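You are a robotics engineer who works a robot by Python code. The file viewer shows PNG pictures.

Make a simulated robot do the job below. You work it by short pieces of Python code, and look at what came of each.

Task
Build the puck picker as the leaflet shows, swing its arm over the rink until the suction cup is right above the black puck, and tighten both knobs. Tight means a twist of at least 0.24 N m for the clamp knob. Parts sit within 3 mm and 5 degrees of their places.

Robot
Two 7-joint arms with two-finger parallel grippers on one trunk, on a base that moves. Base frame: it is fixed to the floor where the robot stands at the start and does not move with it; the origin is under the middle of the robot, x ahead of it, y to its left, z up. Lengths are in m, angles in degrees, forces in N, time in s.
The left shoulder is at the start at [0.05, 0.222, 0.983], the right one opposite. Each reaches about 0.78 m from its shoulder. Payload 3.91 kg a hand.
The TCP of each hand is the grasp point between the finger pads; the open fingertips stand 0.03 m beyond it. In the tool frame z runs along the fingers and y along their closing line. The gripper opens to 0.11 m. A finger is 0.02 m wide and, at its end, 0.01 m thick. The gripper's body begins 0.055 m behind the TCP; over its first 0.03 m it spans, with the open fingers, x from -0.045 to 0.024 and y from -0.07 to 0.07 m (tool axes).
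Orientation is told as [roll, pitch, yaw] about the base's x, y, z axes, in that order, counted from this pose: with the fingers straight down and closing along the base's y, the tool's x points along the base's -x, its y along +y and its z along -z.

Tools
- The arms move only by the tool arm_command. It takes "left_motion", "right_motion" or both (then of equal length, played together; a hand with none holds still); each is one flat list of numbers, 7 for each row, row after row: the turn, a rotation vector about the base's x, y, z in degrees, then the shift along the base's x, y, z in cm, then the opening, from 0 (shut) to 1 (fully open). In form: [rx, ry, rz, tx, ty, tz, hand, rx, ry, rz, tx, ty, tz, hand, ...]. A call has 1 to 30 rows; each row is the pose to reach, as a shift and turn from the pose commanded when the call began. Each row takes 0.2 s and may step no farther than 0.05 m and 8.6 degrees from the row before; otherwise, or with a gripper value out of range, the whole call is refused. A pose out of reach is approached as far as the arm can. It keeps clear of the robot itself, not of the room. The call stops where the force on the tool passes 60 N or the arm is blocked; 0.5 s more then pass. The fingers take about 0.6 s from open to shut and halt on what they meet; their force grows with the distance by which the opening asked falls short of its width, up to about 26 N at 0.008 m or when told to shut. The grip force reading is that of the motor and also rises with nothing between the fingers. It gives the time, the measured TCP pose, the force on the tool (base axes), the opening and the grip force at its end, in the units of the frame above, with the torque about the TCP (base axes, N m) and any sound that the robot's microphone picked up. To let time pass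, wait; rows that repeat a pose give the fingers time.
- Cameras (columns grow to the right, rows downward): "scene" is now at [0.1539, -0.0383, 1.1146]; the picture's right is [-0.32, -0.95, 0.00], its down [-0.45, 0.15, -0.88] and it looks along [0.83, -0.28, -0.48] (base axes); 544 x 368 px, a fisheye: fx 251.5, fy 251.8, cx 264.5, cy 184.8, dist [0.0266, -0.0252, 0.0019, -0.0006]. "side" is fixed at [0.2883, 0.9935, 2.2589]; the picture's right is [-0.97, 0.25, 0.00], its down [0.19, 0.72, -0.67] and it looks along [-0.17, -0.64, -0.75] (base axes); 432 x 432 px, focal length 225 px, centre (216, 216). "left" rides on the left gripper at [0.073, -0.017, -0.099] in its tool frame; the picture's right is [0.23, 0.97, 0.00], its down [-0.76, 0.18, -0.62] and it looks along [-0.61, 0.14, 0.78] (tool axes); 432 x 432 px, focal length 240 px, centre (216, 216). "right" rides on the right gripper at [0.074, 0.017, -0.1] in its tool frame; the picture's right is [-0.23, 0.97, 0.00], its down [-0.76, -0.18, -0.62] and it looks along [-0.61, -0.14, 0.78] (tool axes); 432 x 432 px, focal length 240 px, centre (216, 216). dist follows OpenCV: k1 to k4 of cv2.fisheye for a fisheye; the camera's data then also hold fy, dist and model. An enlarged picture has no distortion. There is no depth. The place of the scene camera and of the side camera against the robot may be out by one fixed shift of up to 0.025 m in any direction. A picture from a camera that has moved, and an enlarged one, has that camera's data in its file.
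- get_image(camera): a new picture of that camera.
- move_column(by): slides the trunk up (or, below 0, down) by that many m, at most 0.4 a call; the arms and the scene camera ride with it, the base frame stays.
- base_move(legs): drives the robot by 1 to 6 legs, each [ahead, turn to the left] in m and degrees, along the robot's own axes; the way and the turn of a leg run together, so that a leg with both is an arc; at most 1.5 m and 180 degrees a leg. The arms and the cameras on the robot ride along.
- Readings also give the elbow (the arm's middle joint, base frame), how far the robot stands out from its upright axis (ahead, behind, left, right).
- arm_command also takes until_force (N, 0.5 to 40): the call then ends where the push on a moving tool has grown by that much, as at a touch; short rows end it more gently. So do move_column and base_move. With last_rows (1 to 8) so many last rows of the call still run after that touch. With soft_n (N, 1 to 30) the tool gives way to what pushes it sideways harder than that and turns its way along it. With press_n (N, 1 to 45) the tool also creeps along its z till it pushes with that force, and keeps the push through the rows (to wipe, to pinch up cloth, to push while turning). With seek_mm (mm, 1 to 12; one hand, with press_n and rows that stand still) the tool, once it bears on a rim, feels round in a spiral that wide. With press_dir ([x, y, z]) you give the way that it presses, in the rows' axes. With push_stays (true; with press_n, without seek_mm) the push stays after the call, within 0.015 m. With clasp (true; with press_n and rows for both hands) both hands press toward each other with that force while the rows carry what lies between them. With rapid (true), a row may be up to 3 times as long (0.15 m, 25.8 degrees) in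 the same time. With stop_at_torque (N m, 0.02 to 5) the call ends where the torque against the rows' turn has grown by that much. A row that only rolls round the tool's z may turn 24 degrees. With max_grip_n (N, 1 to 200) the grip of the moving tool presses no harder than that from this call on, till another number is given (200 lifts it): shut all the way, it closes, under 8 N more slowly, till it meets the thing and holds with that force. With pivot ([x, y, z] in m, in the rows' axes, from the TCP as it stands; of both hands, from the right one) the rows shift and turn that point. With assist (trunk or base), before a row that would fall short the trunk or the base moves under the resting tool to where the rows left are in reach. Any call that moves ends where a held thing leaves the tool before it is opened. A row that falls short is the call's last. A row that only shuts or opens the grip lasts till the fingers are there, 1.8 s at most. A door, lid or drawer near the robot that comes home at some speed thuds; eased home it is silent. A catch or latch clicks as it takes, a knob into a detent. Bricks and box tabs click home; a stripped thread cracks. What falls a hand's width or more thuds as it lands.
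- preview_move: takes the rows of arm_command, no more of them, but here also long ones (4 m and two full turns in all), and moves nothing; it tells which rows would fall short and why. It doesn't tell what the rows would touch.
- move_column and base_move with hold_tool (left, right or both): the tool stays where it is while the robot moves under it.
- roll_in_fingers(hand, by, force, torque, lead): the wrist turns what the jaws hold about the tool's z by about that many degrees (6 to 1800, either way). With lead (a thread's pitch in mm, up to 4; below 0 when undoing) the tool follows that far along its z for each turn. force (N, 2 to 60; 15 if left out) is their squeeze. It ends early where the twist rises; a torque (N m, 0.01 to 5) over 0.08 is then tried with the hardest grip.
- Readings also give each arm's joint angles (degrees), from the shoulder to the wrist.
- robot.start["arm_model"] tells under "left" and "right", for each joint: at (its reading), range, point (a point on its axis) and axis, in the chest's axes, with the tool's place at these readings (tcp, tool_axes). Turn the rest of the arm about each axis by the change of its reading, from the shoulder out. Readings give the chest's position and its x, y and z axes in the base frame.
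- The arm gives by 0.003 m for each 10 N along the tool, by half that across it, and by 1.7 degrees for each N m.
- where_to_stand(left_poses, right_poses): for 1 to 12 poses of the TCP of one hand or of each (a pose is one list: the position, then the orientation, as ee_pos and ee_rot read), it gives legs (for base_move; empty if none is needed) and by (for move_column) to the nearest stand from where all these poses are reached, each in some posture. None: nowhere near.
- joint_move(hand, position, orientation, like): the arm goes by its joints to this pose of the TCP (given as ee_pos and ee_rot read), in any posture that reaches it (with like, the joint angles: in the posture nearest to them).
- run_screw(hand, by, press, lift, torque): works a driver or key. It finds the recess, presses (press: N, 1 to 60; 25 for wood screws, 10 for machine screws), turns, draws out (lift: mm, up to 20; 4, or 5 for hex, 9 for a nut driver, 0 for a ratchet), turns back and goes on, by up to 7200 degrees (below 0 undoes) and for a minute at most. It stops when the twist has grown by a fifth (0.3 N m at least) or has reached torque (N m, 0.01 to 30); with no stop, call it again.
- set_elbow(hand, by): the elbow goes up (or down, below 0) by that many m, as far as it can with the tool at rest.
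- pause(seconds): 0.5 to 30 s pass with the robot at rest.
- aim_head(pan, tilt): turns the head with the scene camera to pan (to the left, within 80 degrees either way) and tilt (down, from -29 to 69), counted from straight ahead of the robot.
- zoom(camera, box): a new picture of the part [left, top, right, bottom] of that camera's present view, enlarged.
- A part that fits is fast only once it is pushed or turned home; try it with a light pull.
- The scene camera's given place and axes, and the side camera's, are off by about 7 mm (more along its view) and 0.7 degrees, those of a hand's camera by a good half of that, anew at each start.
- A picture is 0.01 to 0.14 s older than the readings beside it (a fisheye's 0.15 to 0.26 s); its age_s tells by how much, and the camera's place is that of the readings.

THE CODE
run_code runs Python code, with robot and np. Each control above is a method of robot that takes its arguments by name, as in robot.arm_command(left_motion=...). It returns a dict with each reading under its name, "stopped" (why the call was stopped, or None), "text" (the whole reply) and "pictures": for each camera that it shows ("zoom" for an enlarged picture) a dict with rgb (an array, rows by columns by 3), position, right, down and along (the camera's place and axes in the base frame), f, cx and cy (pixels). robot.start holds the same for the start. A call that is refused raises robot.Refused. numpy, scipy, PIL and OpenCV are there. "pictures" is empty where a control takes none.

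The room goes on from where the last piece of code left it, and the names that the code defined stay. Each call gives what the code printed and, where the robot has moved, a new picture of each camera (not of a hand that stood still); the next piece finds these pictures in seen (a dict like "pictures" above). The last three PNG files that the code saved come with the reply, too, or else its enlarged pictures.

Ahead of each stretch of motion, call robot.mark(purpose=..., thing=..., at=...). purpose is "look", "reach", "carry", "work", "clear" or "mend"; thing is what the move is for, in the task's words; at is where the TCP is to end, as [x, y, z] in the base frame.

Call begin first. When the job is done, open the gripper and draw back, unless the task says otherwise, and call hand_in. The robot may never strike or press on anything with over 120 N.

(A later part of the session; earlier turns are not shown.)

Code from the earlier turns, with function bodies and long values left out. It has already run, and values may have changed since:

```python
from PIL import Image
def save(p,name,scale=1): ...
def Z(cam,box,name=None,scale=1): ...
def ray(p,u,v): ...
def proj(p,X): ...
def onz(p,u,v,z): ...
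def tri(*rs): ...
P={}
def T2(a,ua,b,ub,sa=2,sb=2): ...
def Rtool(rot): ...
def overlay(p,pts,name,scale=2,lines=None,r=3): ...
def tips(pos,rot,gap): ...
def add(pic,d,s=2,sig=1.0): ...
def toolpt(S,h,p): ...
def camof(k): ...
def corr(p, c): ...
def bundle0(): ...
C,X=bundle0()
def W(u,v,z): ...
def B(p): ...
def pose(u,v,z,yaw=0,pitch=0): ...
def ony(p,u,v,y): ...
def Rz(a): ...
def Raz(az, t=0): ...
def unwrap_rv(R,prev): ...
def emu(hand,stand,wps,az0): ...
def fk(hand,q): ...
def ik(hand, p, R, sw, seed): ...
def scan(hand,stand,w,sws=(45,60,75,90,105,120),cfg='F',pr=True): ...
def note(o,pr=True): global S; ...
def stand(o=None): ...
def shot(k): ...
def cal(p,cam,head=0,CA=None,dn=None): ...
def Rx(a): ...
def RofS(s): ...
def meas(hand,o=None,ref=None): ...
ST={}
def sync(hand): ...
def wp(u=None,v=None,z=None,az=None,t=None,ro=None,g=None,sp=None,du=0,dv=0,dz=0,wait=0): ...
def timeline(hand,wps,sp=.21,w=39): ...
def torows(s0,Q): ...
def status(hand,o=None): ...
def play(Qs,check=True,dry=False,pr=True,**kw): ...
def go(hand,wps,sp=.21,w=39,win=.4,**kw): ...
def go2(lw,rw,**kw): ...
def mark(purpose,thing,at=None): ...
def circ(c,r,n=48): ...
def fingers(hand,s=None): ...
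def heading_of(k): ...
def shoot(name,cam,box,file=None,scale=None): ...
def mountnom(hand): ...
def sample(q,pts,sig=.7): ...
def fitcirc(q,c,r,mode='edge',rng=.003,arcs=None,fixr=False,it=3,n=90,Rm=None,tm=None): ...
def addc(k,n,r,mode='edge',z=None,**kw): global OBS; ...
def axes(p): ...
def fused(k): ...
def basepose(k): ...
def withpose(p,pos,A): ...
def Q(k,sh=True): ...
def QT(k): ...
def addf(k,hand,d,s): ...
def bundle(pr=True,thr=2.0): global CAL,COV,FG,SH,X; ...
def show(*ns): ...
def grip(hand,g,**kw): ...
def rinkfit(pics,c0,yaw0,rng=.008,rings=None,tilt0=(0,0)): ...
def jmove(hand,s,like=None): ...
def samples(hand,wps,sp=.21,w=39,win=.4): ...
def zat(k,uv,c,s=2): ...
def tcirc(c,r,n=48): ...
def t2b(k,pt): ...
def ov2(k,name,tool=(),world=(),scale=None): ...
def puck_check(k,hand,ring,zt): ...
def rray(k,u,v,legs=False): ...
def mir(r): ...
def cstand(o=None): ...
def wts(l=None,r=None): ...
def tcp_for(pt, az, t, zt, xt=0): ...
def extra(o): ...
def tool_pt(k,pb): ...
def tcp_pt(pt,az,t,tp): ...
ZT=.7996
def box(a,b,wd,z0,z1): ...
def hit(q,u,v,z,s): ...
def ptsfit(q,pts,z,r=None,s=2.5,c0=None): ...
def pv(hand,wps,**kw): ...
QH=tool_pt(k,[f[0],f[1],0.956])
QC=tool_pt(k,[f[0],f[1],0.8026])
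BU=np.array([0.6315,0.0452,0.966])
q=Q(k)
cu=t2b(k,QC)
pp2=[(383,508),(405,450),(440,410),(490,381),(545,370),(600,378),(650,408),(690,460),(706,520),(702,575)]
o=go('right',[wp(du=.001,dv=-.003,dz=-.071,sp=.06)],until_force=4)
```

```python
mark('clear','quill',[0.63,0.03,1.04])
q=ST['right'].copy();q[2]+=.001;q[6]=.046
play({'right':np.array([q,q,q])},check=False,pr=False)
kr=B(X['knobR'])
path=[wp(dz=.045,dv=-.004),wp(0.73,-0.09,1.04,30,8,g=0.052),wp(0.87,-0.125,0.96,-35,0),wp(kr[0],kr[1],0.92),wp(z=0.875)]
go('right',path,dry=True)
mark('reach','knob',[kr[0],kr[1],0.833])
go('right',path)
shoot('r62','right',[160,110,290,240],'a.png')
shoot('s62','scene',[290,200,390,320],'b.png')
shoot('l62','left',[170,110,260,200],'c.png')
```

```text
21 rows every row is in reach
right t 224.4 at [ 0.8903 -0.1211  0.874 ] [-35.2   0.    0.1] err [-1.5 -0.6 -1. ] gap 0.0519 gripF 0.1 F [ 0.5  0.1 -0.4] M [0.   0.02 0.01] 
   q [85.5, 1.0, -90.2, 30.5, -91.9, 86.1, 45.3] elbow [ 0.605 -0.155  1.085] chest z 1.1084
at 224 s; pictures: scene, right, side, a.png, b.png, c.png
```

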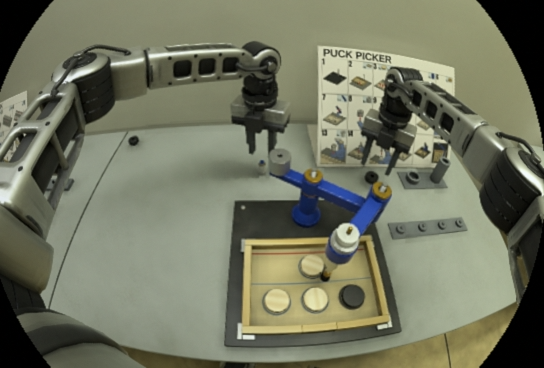

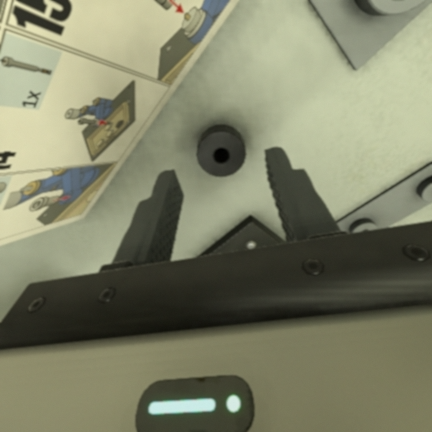

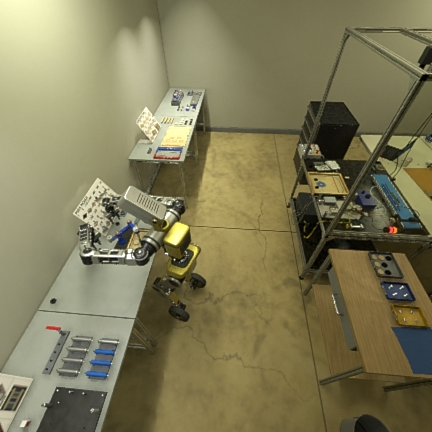

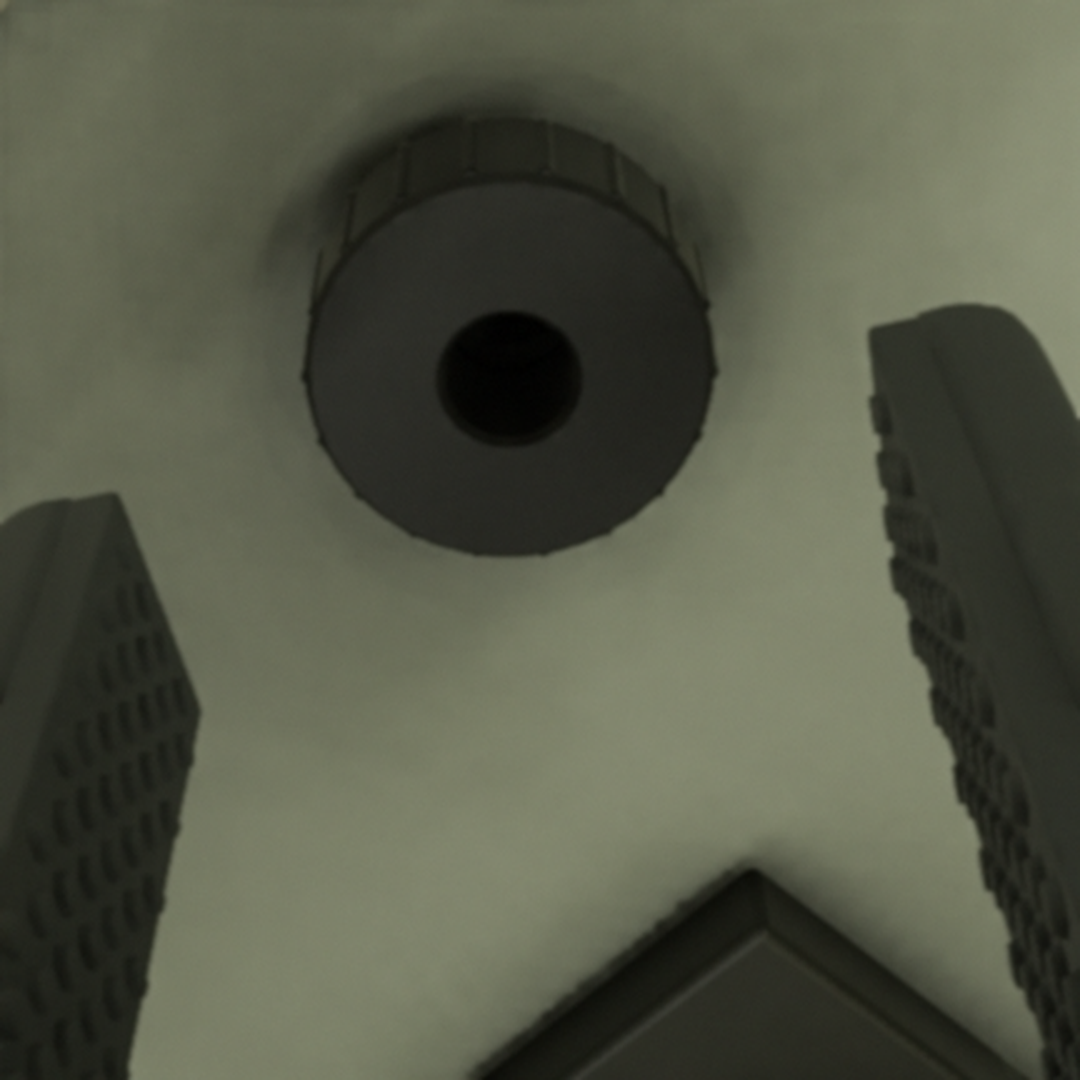

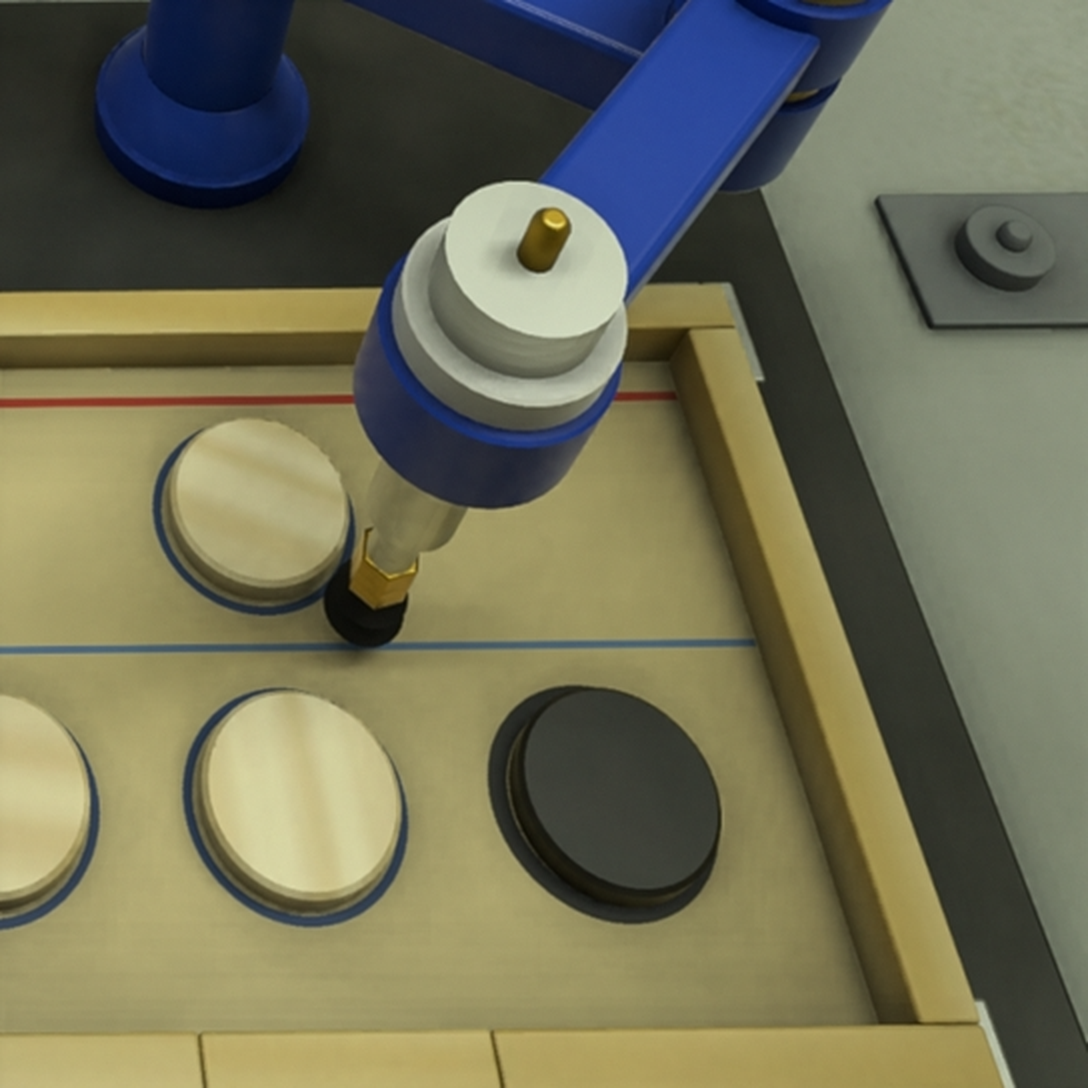

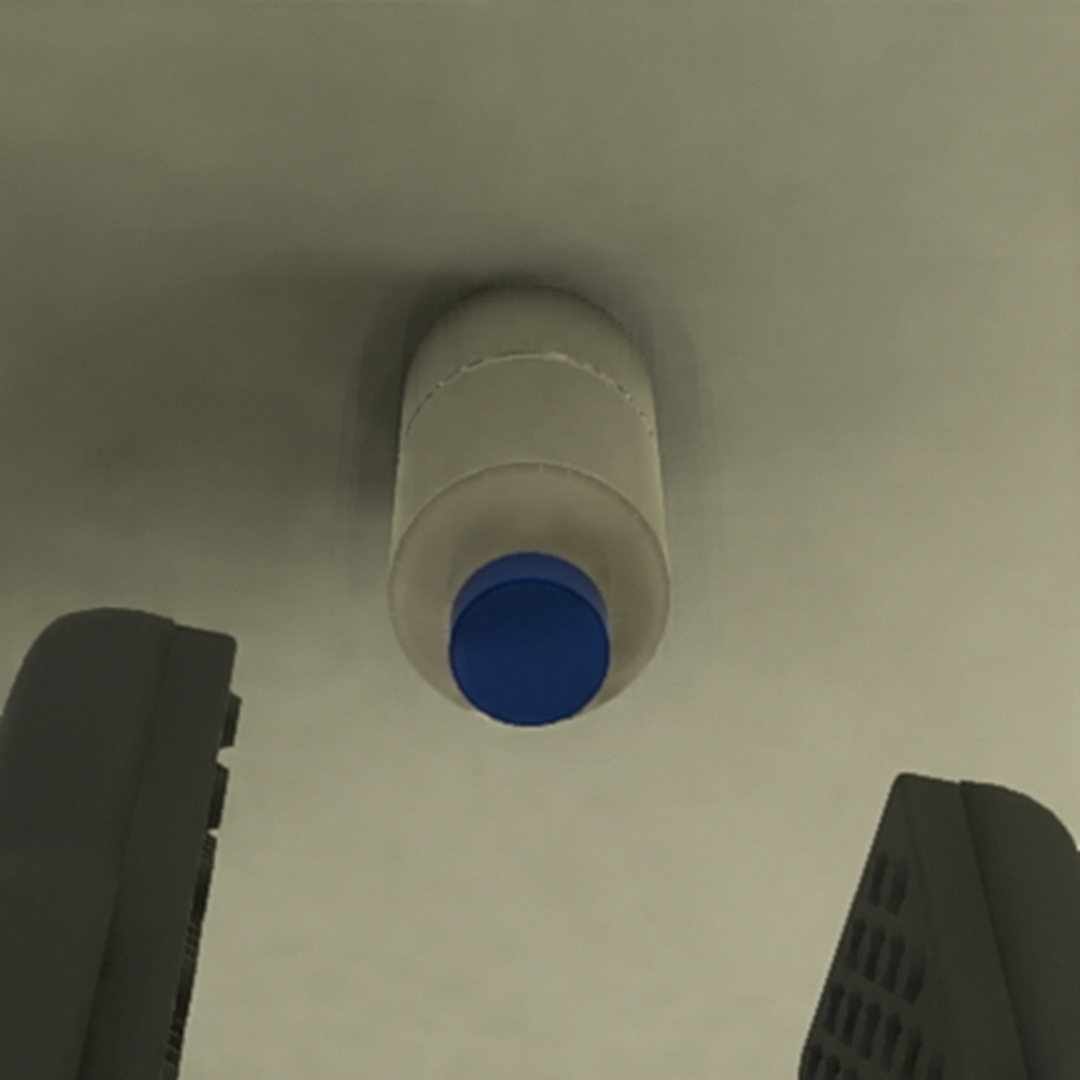

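```python
qs=Q('s62')
for z in [0.9776,0.9796]:
    c,r,res,e=fitcirc(qs,hit(qs,536,260,z,2),0.014,'down',.001);print('head',c.round(4),r,res)
pp=[(325,603),(330,622),(345,639),(370,647),(393,640),(404,624)]
for z in [0.825,0.828,0.831]: print('cup',z,ptsfit(qs,pp,z,.0087,s=2,c0=[.64,.045]))
c,r,res,e=fitcirc(qs,hit(qs,622,788,0.826,2),0.019,'edge',.0015);print('black puck top',c.round(4),r,res)
k='l62';q=Q(k)
c,r,res,e=fitcirc(q,hit(q,529,651,0.8398,2.5),0.005,'up',.001,arcs=[(60,260)]);print('blue',c.round(4),r,res)
print('bottom',ptsfit(q,[(410,370),(435,322),(480,293),(528,283),(580,295),(625,330),(647,375)],ZT,c0=c))
print('shoulder',ptsfit(q,[(389,595),(405,535),(460,480),(530,463),(600,480),(655,540),(670,600),(650,670),(410,665)],0.8316,c0=c))
err=B(fused(k)[0])-ST['left'][:3];print(err.round(4))
```

```text
head [0.6392 0.0413 0.9776] 0.014264209773818426 0.07775668086540052
head [0.638  0.0421 0.9796] 0.014153440336847912 0.07508154103776261
cup 0.825 (array([0.6426, 0.041 ]), np.float64(0.114))
cup 0.828 (array([0.6415, 0.0417]), np.float64(0.088))
cup 0.831 (array([0.6404, 0.0425]), np.float64(0.112))
black puck top [ 0.6046 -0.0051  0.826 ] 0.019528794536097738 0.11020117109598188
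blue [0.9231 0.1496 0.8398] 0.004985031589306611 0.012917149069805421
bottom (array([0.923 , 0.1497, 0.0089]), np.float64(0.088))
shoulder (array([0.9228, 0.1496, 0.009 ]), np.float64(0.176))
[-0.0005  0.0005 -0.0018]
at 224 s; pictures: none, as the robot has not moved
```

```python
mark('reach','fitting',[0.9232,0.1494,0.841])
go('left',[wp(0.9232,0.1493,0.8418,sp=.08)])
grip('left',0)
shoot('l63','left',[170,130,260,220],'a.png')
k='l63';q=Q(k)
c,r,res,e=fitcirc(q,[0.9231,0.1496,0.8398],0.005,'up',.002,arcs=[(60,260)]);print('blue',c.round(4),r,res)
FT=tool_pt(k,c);FB=tool_pt(k,[c[0],c[1],ZT]);print(FT.round(4),FB.round(4))
```

```text
left t 225.9 at [0.9232 0.1476 0.8407] [-20.4   0.3  -0.1] err [ 0.  -1.7 -1.1] gap 0.0345 gripF 0.1 F [-0.2  0.6 -0.1] M [ 0.01  0.03 -0.01] 
   q [91.1, 28.1, -107.8, 69.5, -82.9, 73.9, 39.2] elbow [0.767 0.378 1.105] chest z 1.1084
left t 226.5 at [0.9232 0.1476 0.8407] [-20.4   0.4  -0.1] err [ 0.  -1.7 -1.1] gap 0.0169 gripF 26.2 F [ 0.8  0.9 -0.2] M [ 0.02 -0.03  0.03] 
   q [91.1, 28.1, -107.8, 69.5, -82.9, 73.9, 39.2] elbow [0.767 0.378 1.105] chest z 1.1084
blue [0.9227 0.148  0.8398] 0.004973166401803558 0.010035078653909159
[-0.0006 -0.0001  0.0005] [-0.0008 -0.0001  0.0407]
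at 227 s; pictures: scene, left, side, a.png
```

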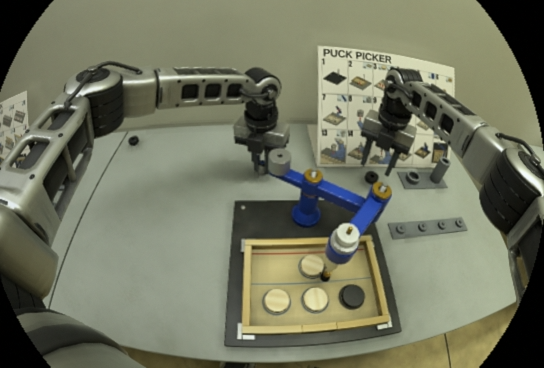

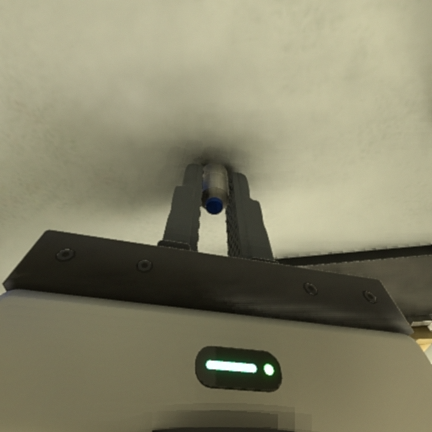

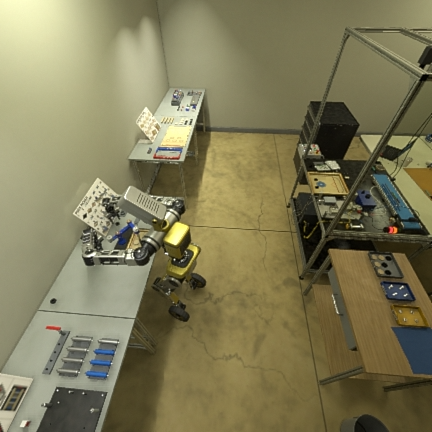

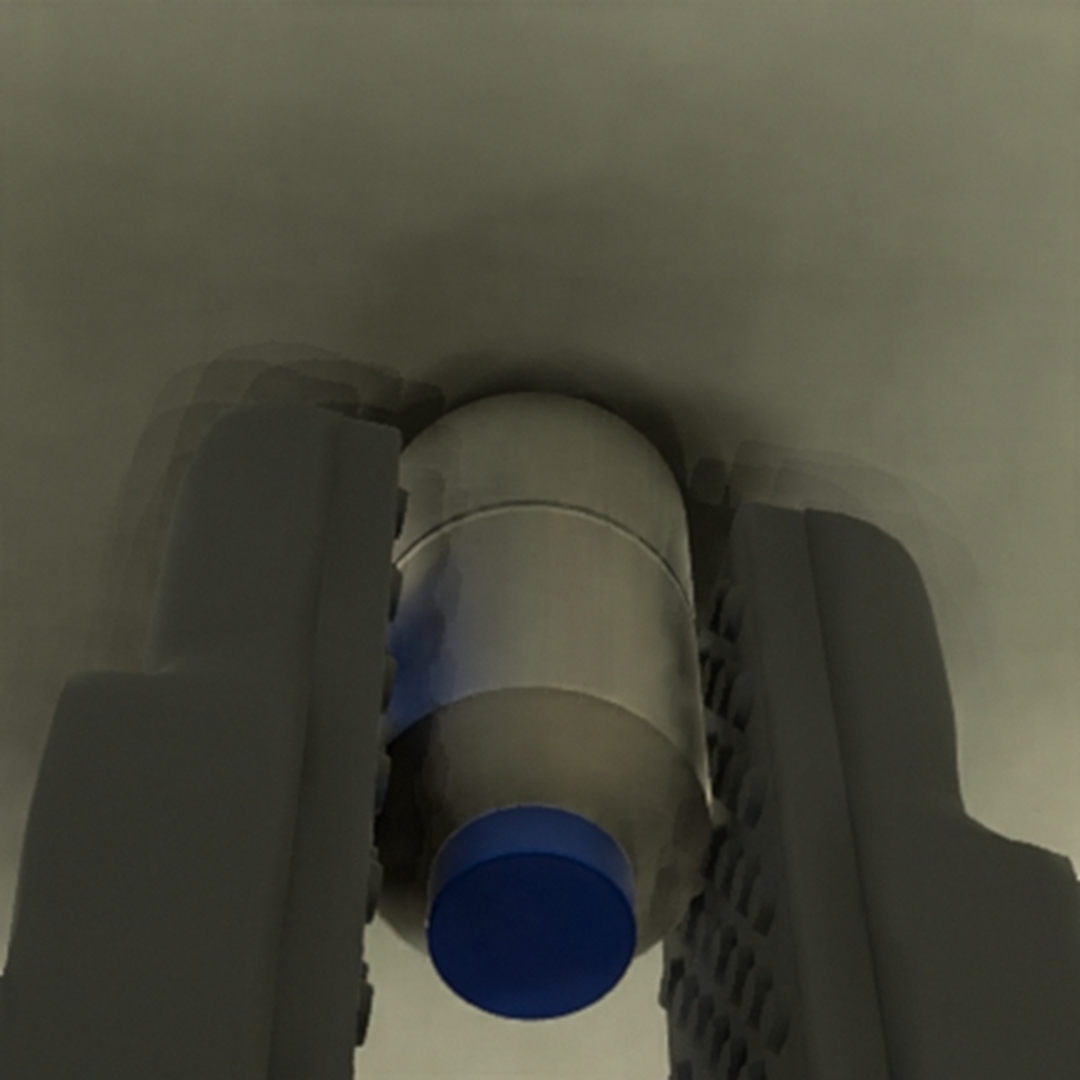

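```python
QP=np.array([0.638,0.042,0.992])
hov=tcp_pt(QP+[0,0,.012],-20,0,FB);print(hov)
path=[wp(dz=.06),wp(0.90,0.16,1.0),wp(0.70,0.075,1.06),wp(hov[0],hov[1],1.058),wp(*hov,sp=.1)]
go('left',path,dry=True)
mark('carry','fitting',hov-[0,0,.024])
go('left',path)
shoot('l64','left',[170,110,260,220],'a.png')
shoot('s64','scene',[310,185,390,265],'b.png')
```

```text
[0.6387 0.0416 1.0447]
14 rows every row is in reach
left t 229.8 at [0.6385 0.0409 1.0442] [-20.4   0.3  -0.1] err [-0.3 -0.7 -0.5] gap 0.0169 gripF 26.3 F [-0.2  0.5 -0.1] M [-0.    0.01  0.  ] 
   q [119.4, 14.0, -93.4, 108.1, -61.9, 85.1, 91.0] elbow [0.725 0.314 1.251] chest z 1.1063
at 230 s; pictures: scene, left, side, a.png, b.png
```

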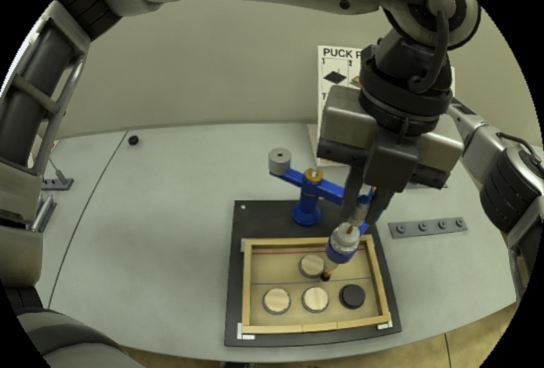

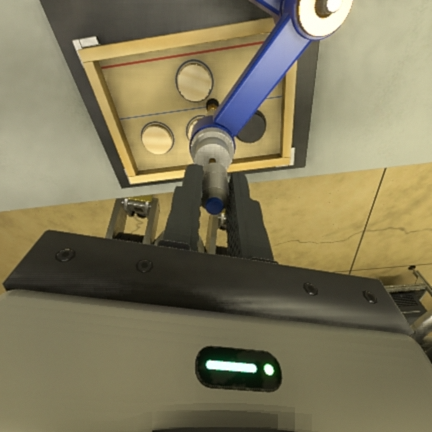

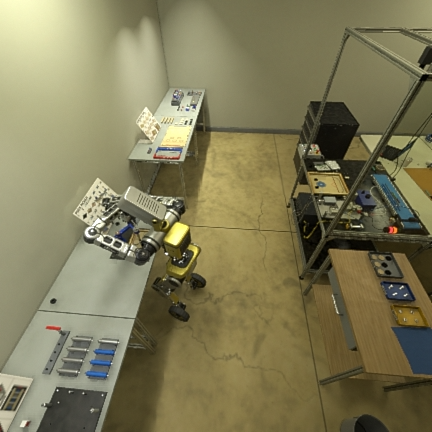

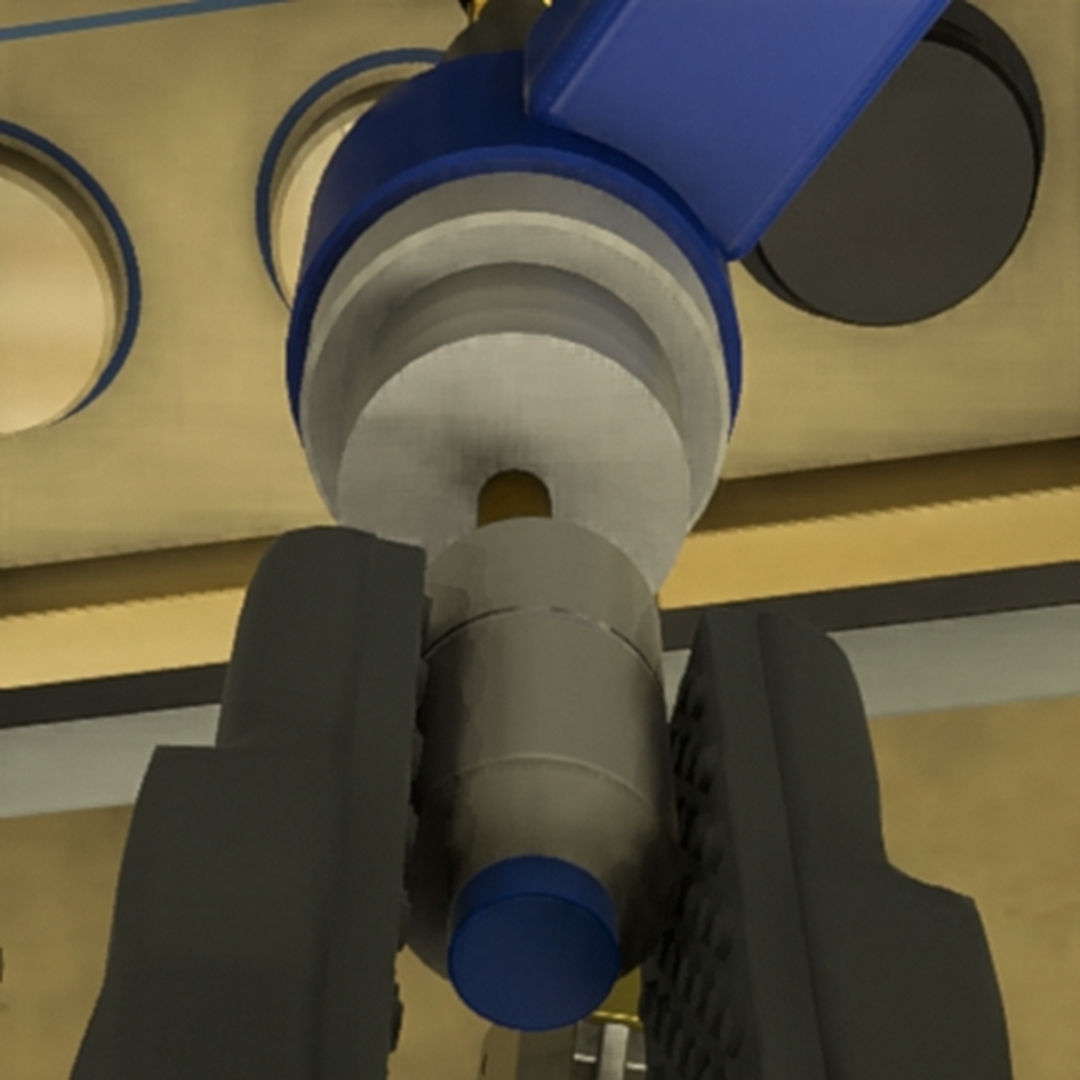

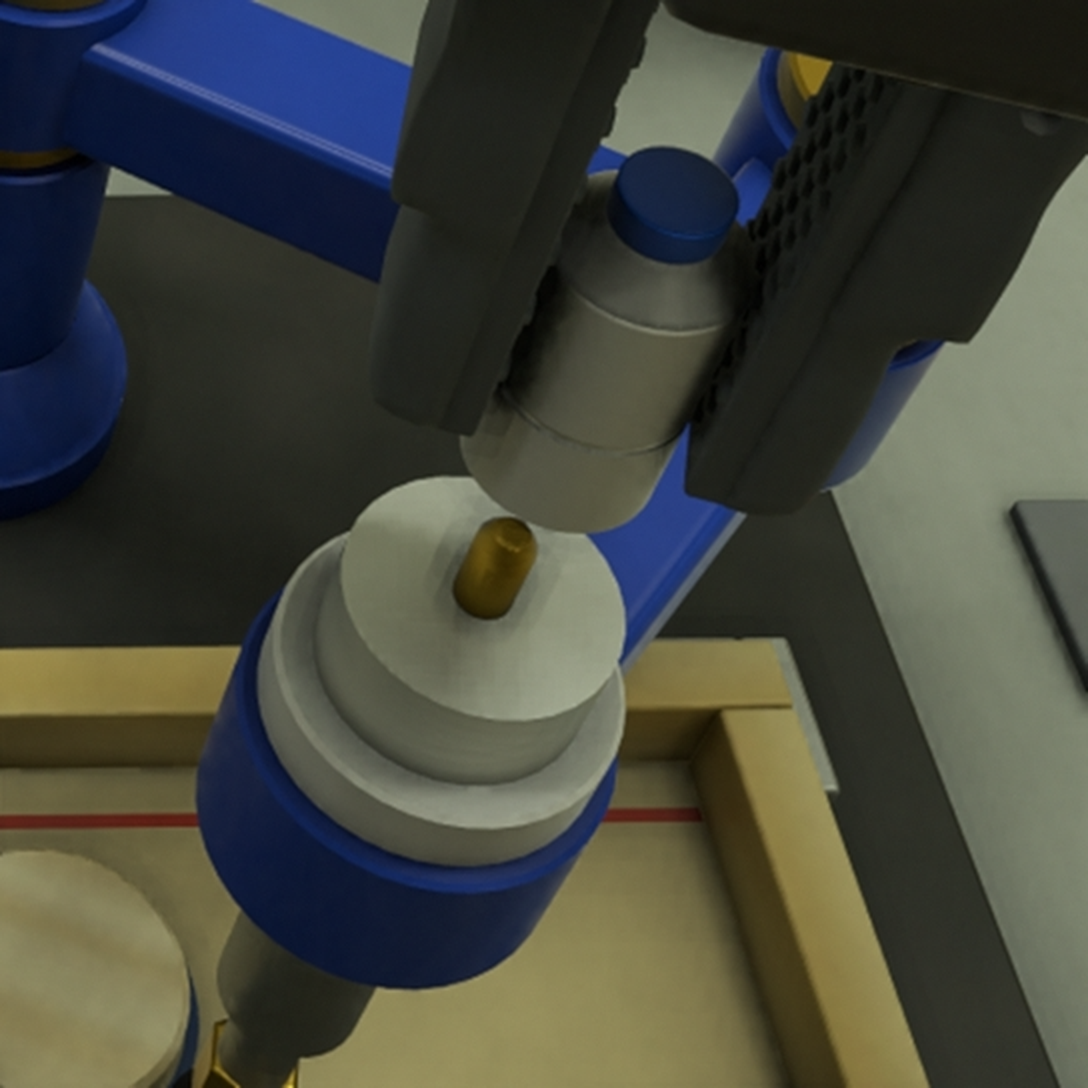

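```python
k='l64';q=Q(k);qs=Q('s64')
def tri2(q1,c1,q2,c2):
    X,rr=tri(ray(q1,*proj(q1,W(*c1)[None])[0]),ray(q2,*proj(q2,W(*c2)[None])[0]));return B(X),rr
h1,r,res,e=fitcirc(q,hit(q,514,505,0.980,2.5),0.014,'down',.001,arcs=[(-100,60)],fixr=True);print(h1.round(4),r,res)
f,res=ptsfit(q,[(338,505),(352,432),(400,372),(470,337),(530,333),(600,352),(660,405),(690,480),(680,555)],0.980,c0=h1);print(f,res);h1=np.r_[f[:2],.98]
f,res=ptsfit(qs,[(341,575),(355,522),(400,485),(450,476),(600,552),(625,620),(605,688),(560,714),(510,720),(440,702),(375,653)],0.980,s=2,c0=h1);print(f,res);h2=np.r_[f[:2],.98]
H,rr=tri2(q,h1,qs,h2);print('head',H.round(4),rr)
ft=t2b(k,FT);fb=t2b(k,FB)
b1,r,res,e=fitcirc(q,ft,0.005,'up',.001,arcs=[(60,260)]);print(b1.round(4),r,res)
f,res=ptsfit(qs,[(615,185),(630,157),(665,146),(705,158),(733,185),(738,210),(715,233),(680,238),(640,222)],ft[2],s=2,c0=ft);print(f,res)
T,rr=tri2(q,b1,qs,np.r_[f[:2],ft[2]]);print('fit top',T.round(4),rr)
f1,res=ptsfit(q,[(430,565),(470,530),(510,518),(555,519),(600,536),(635,570),(657,612)],fb[2]+.0004,.009,c0=fb);print(f1,res)
f2,res=ptsfit(qs,[(461,440),(472,475),(505,508),(550,528),(595,532),(630,519),(648,497)],fb[2]+.0004,.009,s=2,c0=fb);print(f2,res)
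Bt,rr=tri2(q,np.r_[f1,fb[2]],qs,np.r_[f2,fb[2]]);print('fit bottom',Bt.round(4),rr)
print('pin top',hit(qs,513,537,H[2]+.011,2))
```

```text
[0.6371 0.043  0.98  ] 0.014 0.030827672304547735
[0.6371 0.043  0.014 ] 0.077
[0.6379 0.0422 0.0141] 0.244
head [0.6374 0.0428 0.9809] [0.0002, 0.0002]
[0.6383 0.0415 1.0435] 0.005038246872576089 0.02156671171033974
[0.6383 0.0413 0.005 ] 0.19
fit top [0.6383 0.0414 1.0435] [0.0001, 0.0001]
[0.6381 0.0416] 0.165
[0.639  0.0408] 0.115
fit bottom [0.6385 0.0413 1.0042] [0.0002, 0.0002]
pin top [0.6371 0.0424 0.9919]
at 230 s; pictures: none, as the robot has not moved
```

```python
o=go('left',[wp(du=-.0012,dv=.0014,dz=-.004,sp=.02),wp(dz=-.021,sp=.05)],until_force=4)
print(o['stopped'])
shoot('l65','left',[170,110,260,220],'a.png')
shoot('s65','scene',[310,185,390,265],'b.png')
print(t2b('l65',FB))
```

```text
>> stopped in row 6 (left hand): the force on the tool changed by as much as was asked; the commanded pose now lies on the row's line, as far along as the tool got ['heard: snap']
left t 232.0 at [0.6384 0.0419 1.0213] [-20.5   0.4  -0.2] err [0. 0. 0.] gap 0.0169 gripF 25.8 F [ 0.2 -0.6  1.8] M [ 0.01 -0.05  0.03] 
   q [117.4, 14.0, -95.4, 110.4, -64.8, 82.4, 92.4] elbow [0.731 0.314 1.242] chest z 1.1062
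stopped in row 6 (left hand): the force on the tool changed by as much as was asked; the commanded pose now lies on the row's line, as far along as the tool got
[0.6377 0.0424 0.9805]
at 232 s; pictures: scene, left, side, a.png, b.png
```

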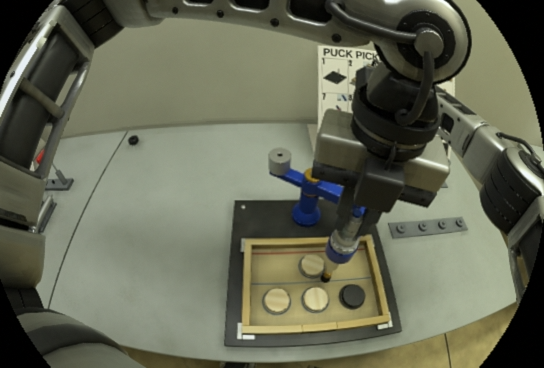

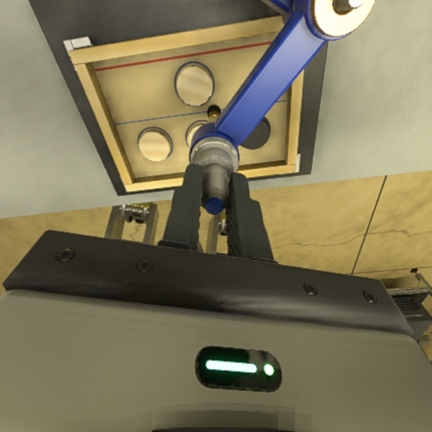

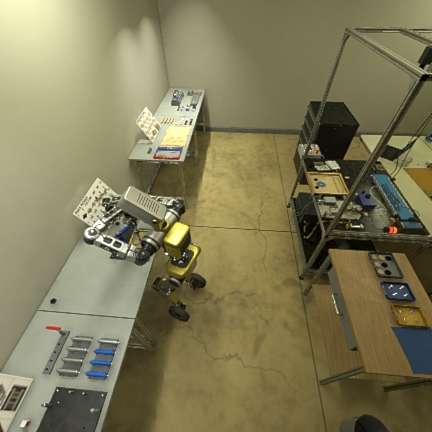

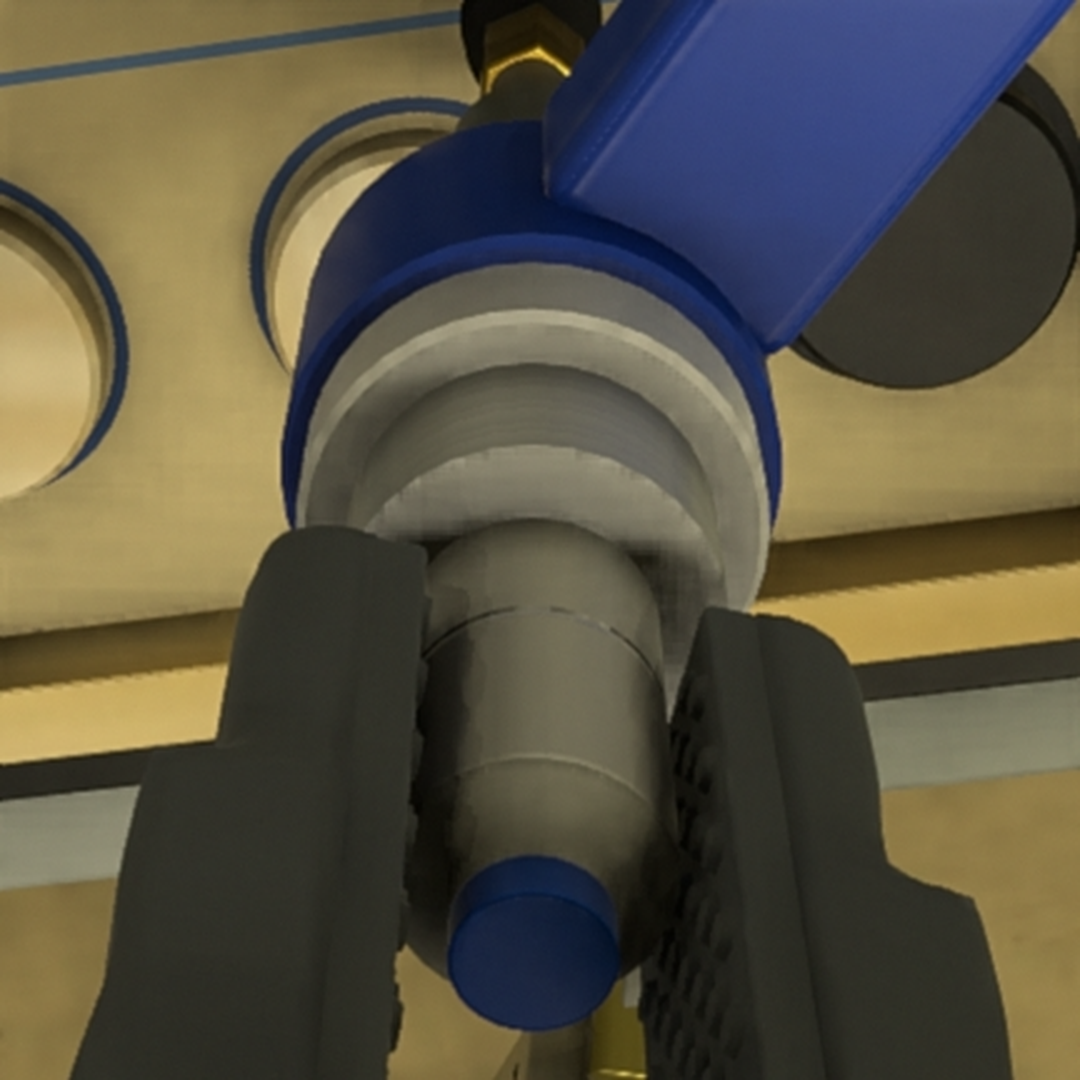

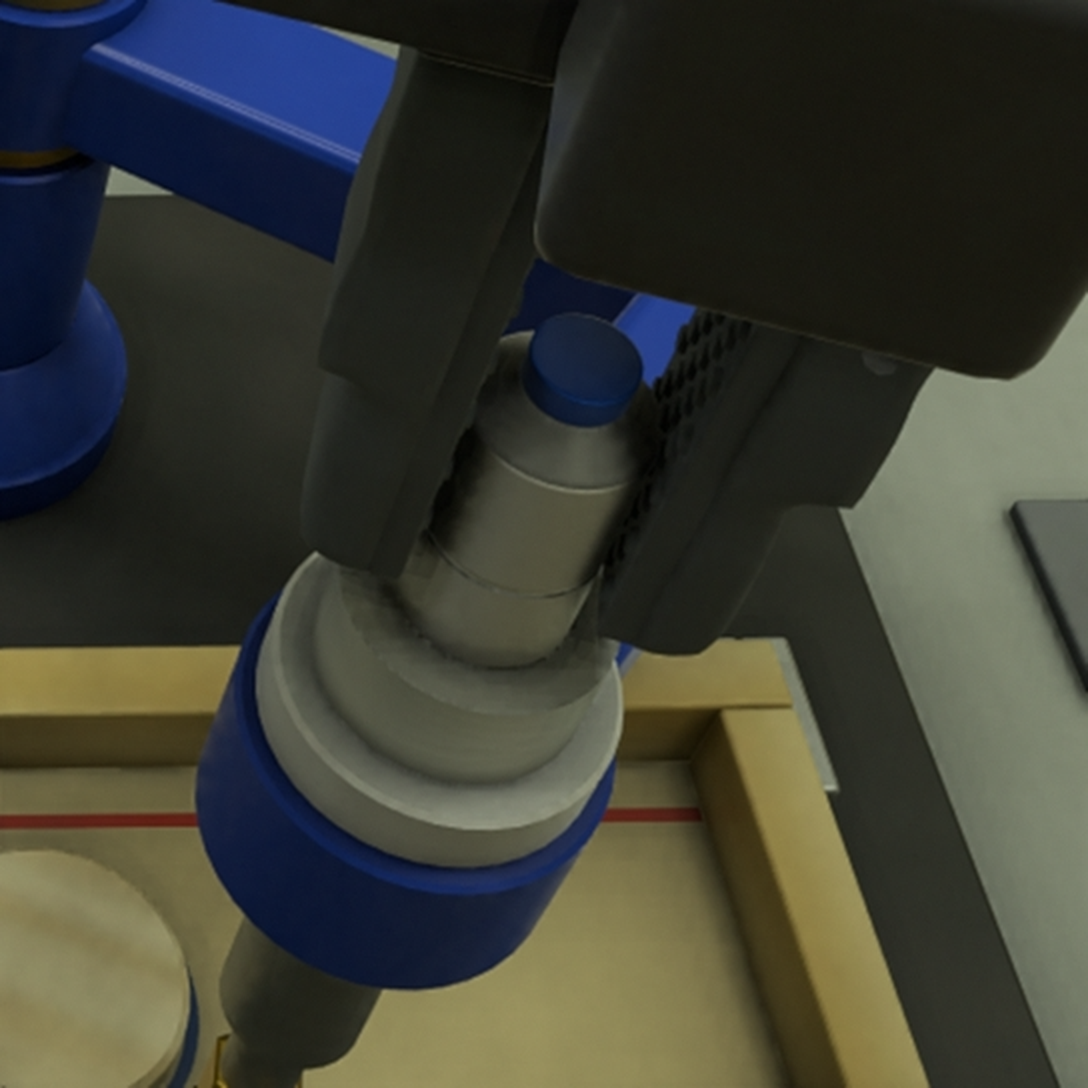

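```python
kl=B(X['knobL'])
TK=28;AK=18
gp=tcp_for([kl[0],kl[1],0.811],AK,TK,0.0195,-0.001);print(gp)
path=[wp(dz=.04),wp(0.76,0.2,1.05,0,12,g=0.052),wp(gp[0]-.03,gp[1]-.015,0.92,AK,TK),wp(gp[0],gp[1],gp[2]+.04)]
pv('left',path+[wp(dz=-.04)])
mark('clear','fitting',[0.638,0.042,1.06])
grip('left',0.036)
mark('reach','knob',gp)
go('left',path)
shoot('l66','left',[160,120,280,240],'a.png')
shoot('s66','scene',[310,185,390,265],'b.png')
```

```text
[1.0608 0.5479 0.8287]
21 every row is in reach
left t 232.6 at [0.6388 0.0434 1.0217] [-20.5   0.4  -0.2] err [0.3 1.5 0.4] gap 0.036 gripF 0.1 F [-0.   0.6 -0.1] M [0.   0.02 0.03] 
   q [117.4, 14.0, -95.5, 110.5, -64.9, 82.3, 92.4] elbow [0.731 0.315 1.243] chest z 1.1062
left t 237.1 at [1.0606 0.5492 0.8699] [18.5 27.9 -0.3] err [-0.2  1.3  1.2] gap 0.0517 gripF 0.0 F [-0.9 -0.3  0.5] M [ 0.01 -0.02 -0.01] 
   q [93.9, 62.6, -113.9, 53.5, -91.4, 50.4, 33.7] elbow [0.695 0.542 1.107] chest z 1.1035
at 237 s; pictures: scene, left, side, a.png, b.png
```

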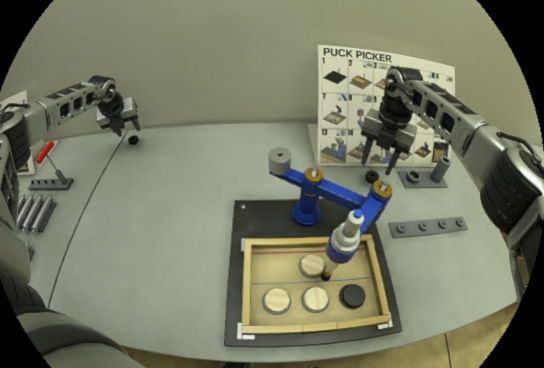

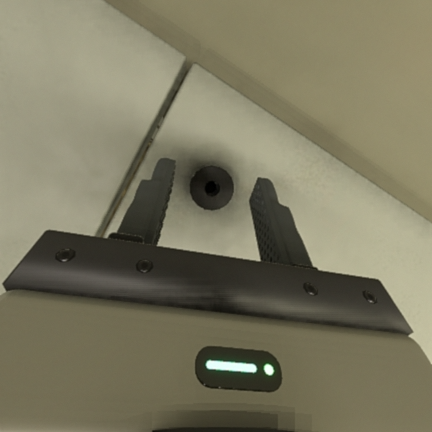

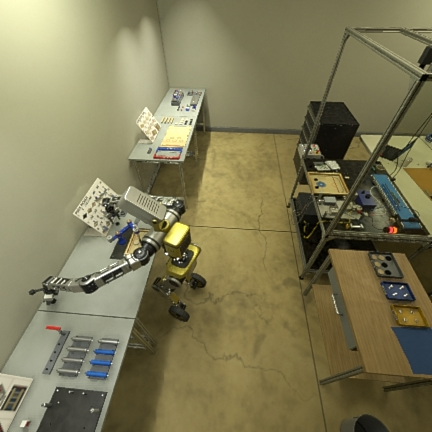

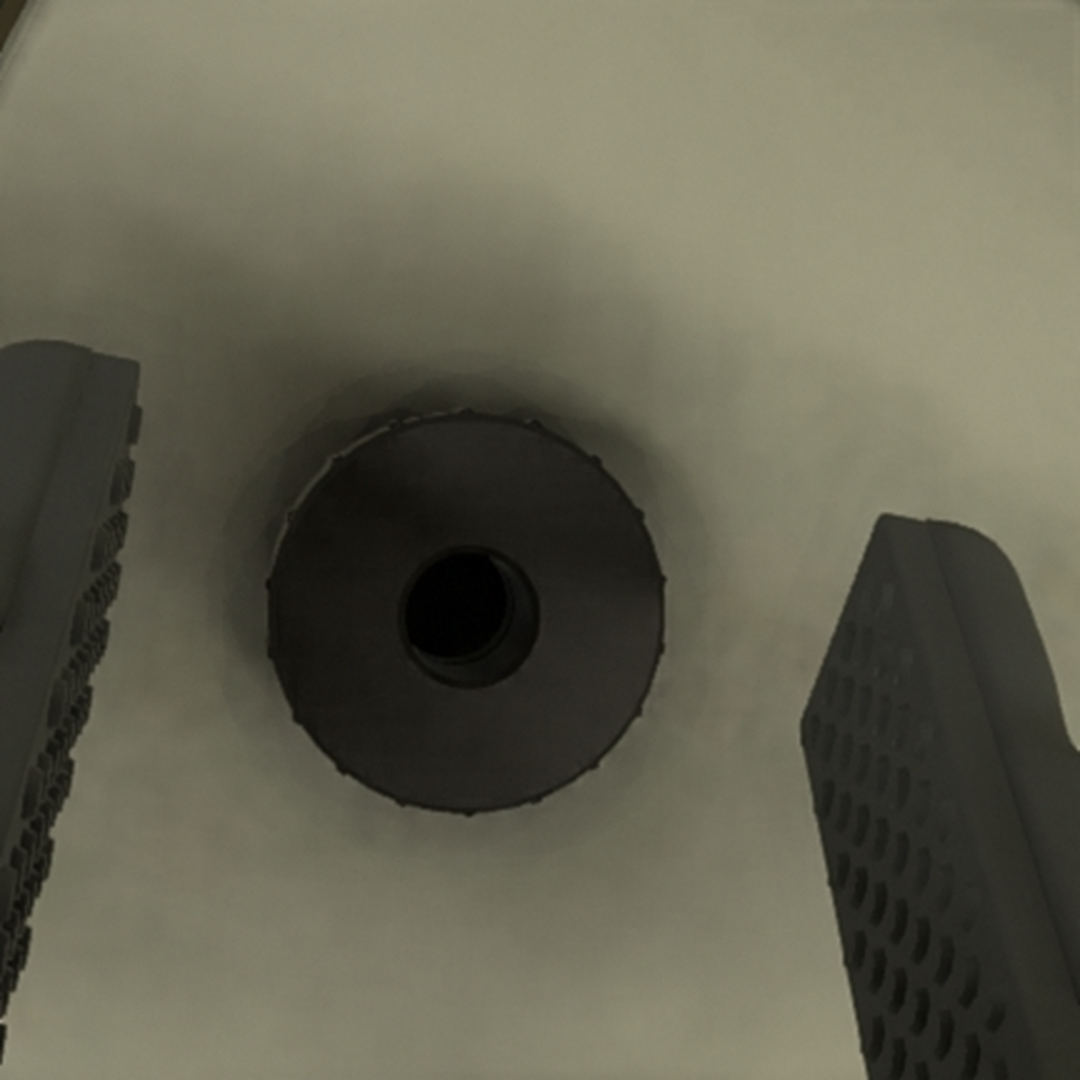

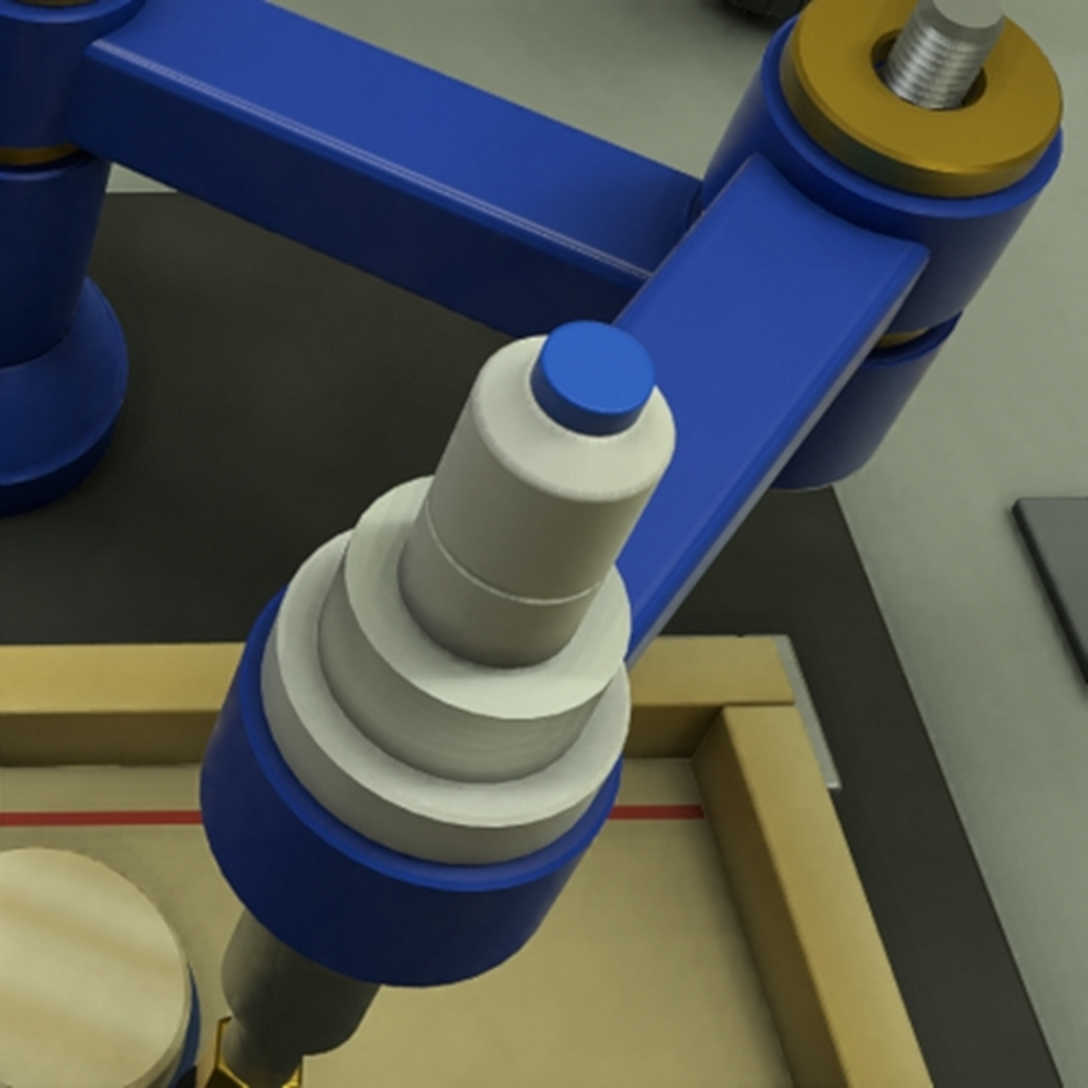

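```python
shoot('r67','right',[180,115,265,200],'a.png')
shoot('s67','scene',[290,140,410,260],'b.png')
status('right')
k='r67';q=Q(k)
for z in [0.8176,0.8196]:
    c,r,res,e=fitcirc(q,[kr[0],kr[1],z],0.006,'up',.002);print(c.round(4),r,res)
    c1,r,res,e=fitcirc(q,c,0.017,'up',.002,arcs=[(60,230)]);print('   ',c1.round(4),r,res)
    c1,r,res,e=fitcirc(q,[c[0],c[1],ZT+.0005],0.017,'up',.002,arcs=[(-90,20)],fixr=True);print('   bottom',c1.round(4),r,res)
im=np.clip(P['l66']['rgb'].astype(float)*4,0,255).astype(np.uint8);Image.fromarray(im).crop((100,150,280,330)).resize((900,900),Image.LANCZOS).save('c.png')
```

```text
right t 237.1 at [ 0.8903 -0.1211  0.8745] [-35.2   0.    0.1] err [-1.5 -0.6 -0.5] gap 0.0519 gripF 0.0 F [ 0.7 -0.4  0. ] M [ 0.04 -0.04 -0.01] 
   q [85.8, 1.2, -90.2, 30.9, -91.8, 86.3, 45.5] elbow [ 0.608 -0.153  1.082] chest z 1.1035
[ 0.8898 -0.1207  0.8176] 0.006138997838093812 0.009212755852686626
    [ 0.8901 -0.121   0.8176] 0.017160673543031007 0.02604328549342741
   bottom [ 0.891  -0.1195  0.8001] 0.017 0.19472699404781899
[ 0.8905 -0.1214  0.8196] 0.0060604511598699295 0.00875818661921898
    [ 0.8907 -0.1217  0.8196] 0.016941143015729493 0.026212807358139828
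   bottom [ 0.891  -0.1195  0.8001] 0.017 0.18887442378583663
at 237 s; pictures: a.png, b.png, c.png
```

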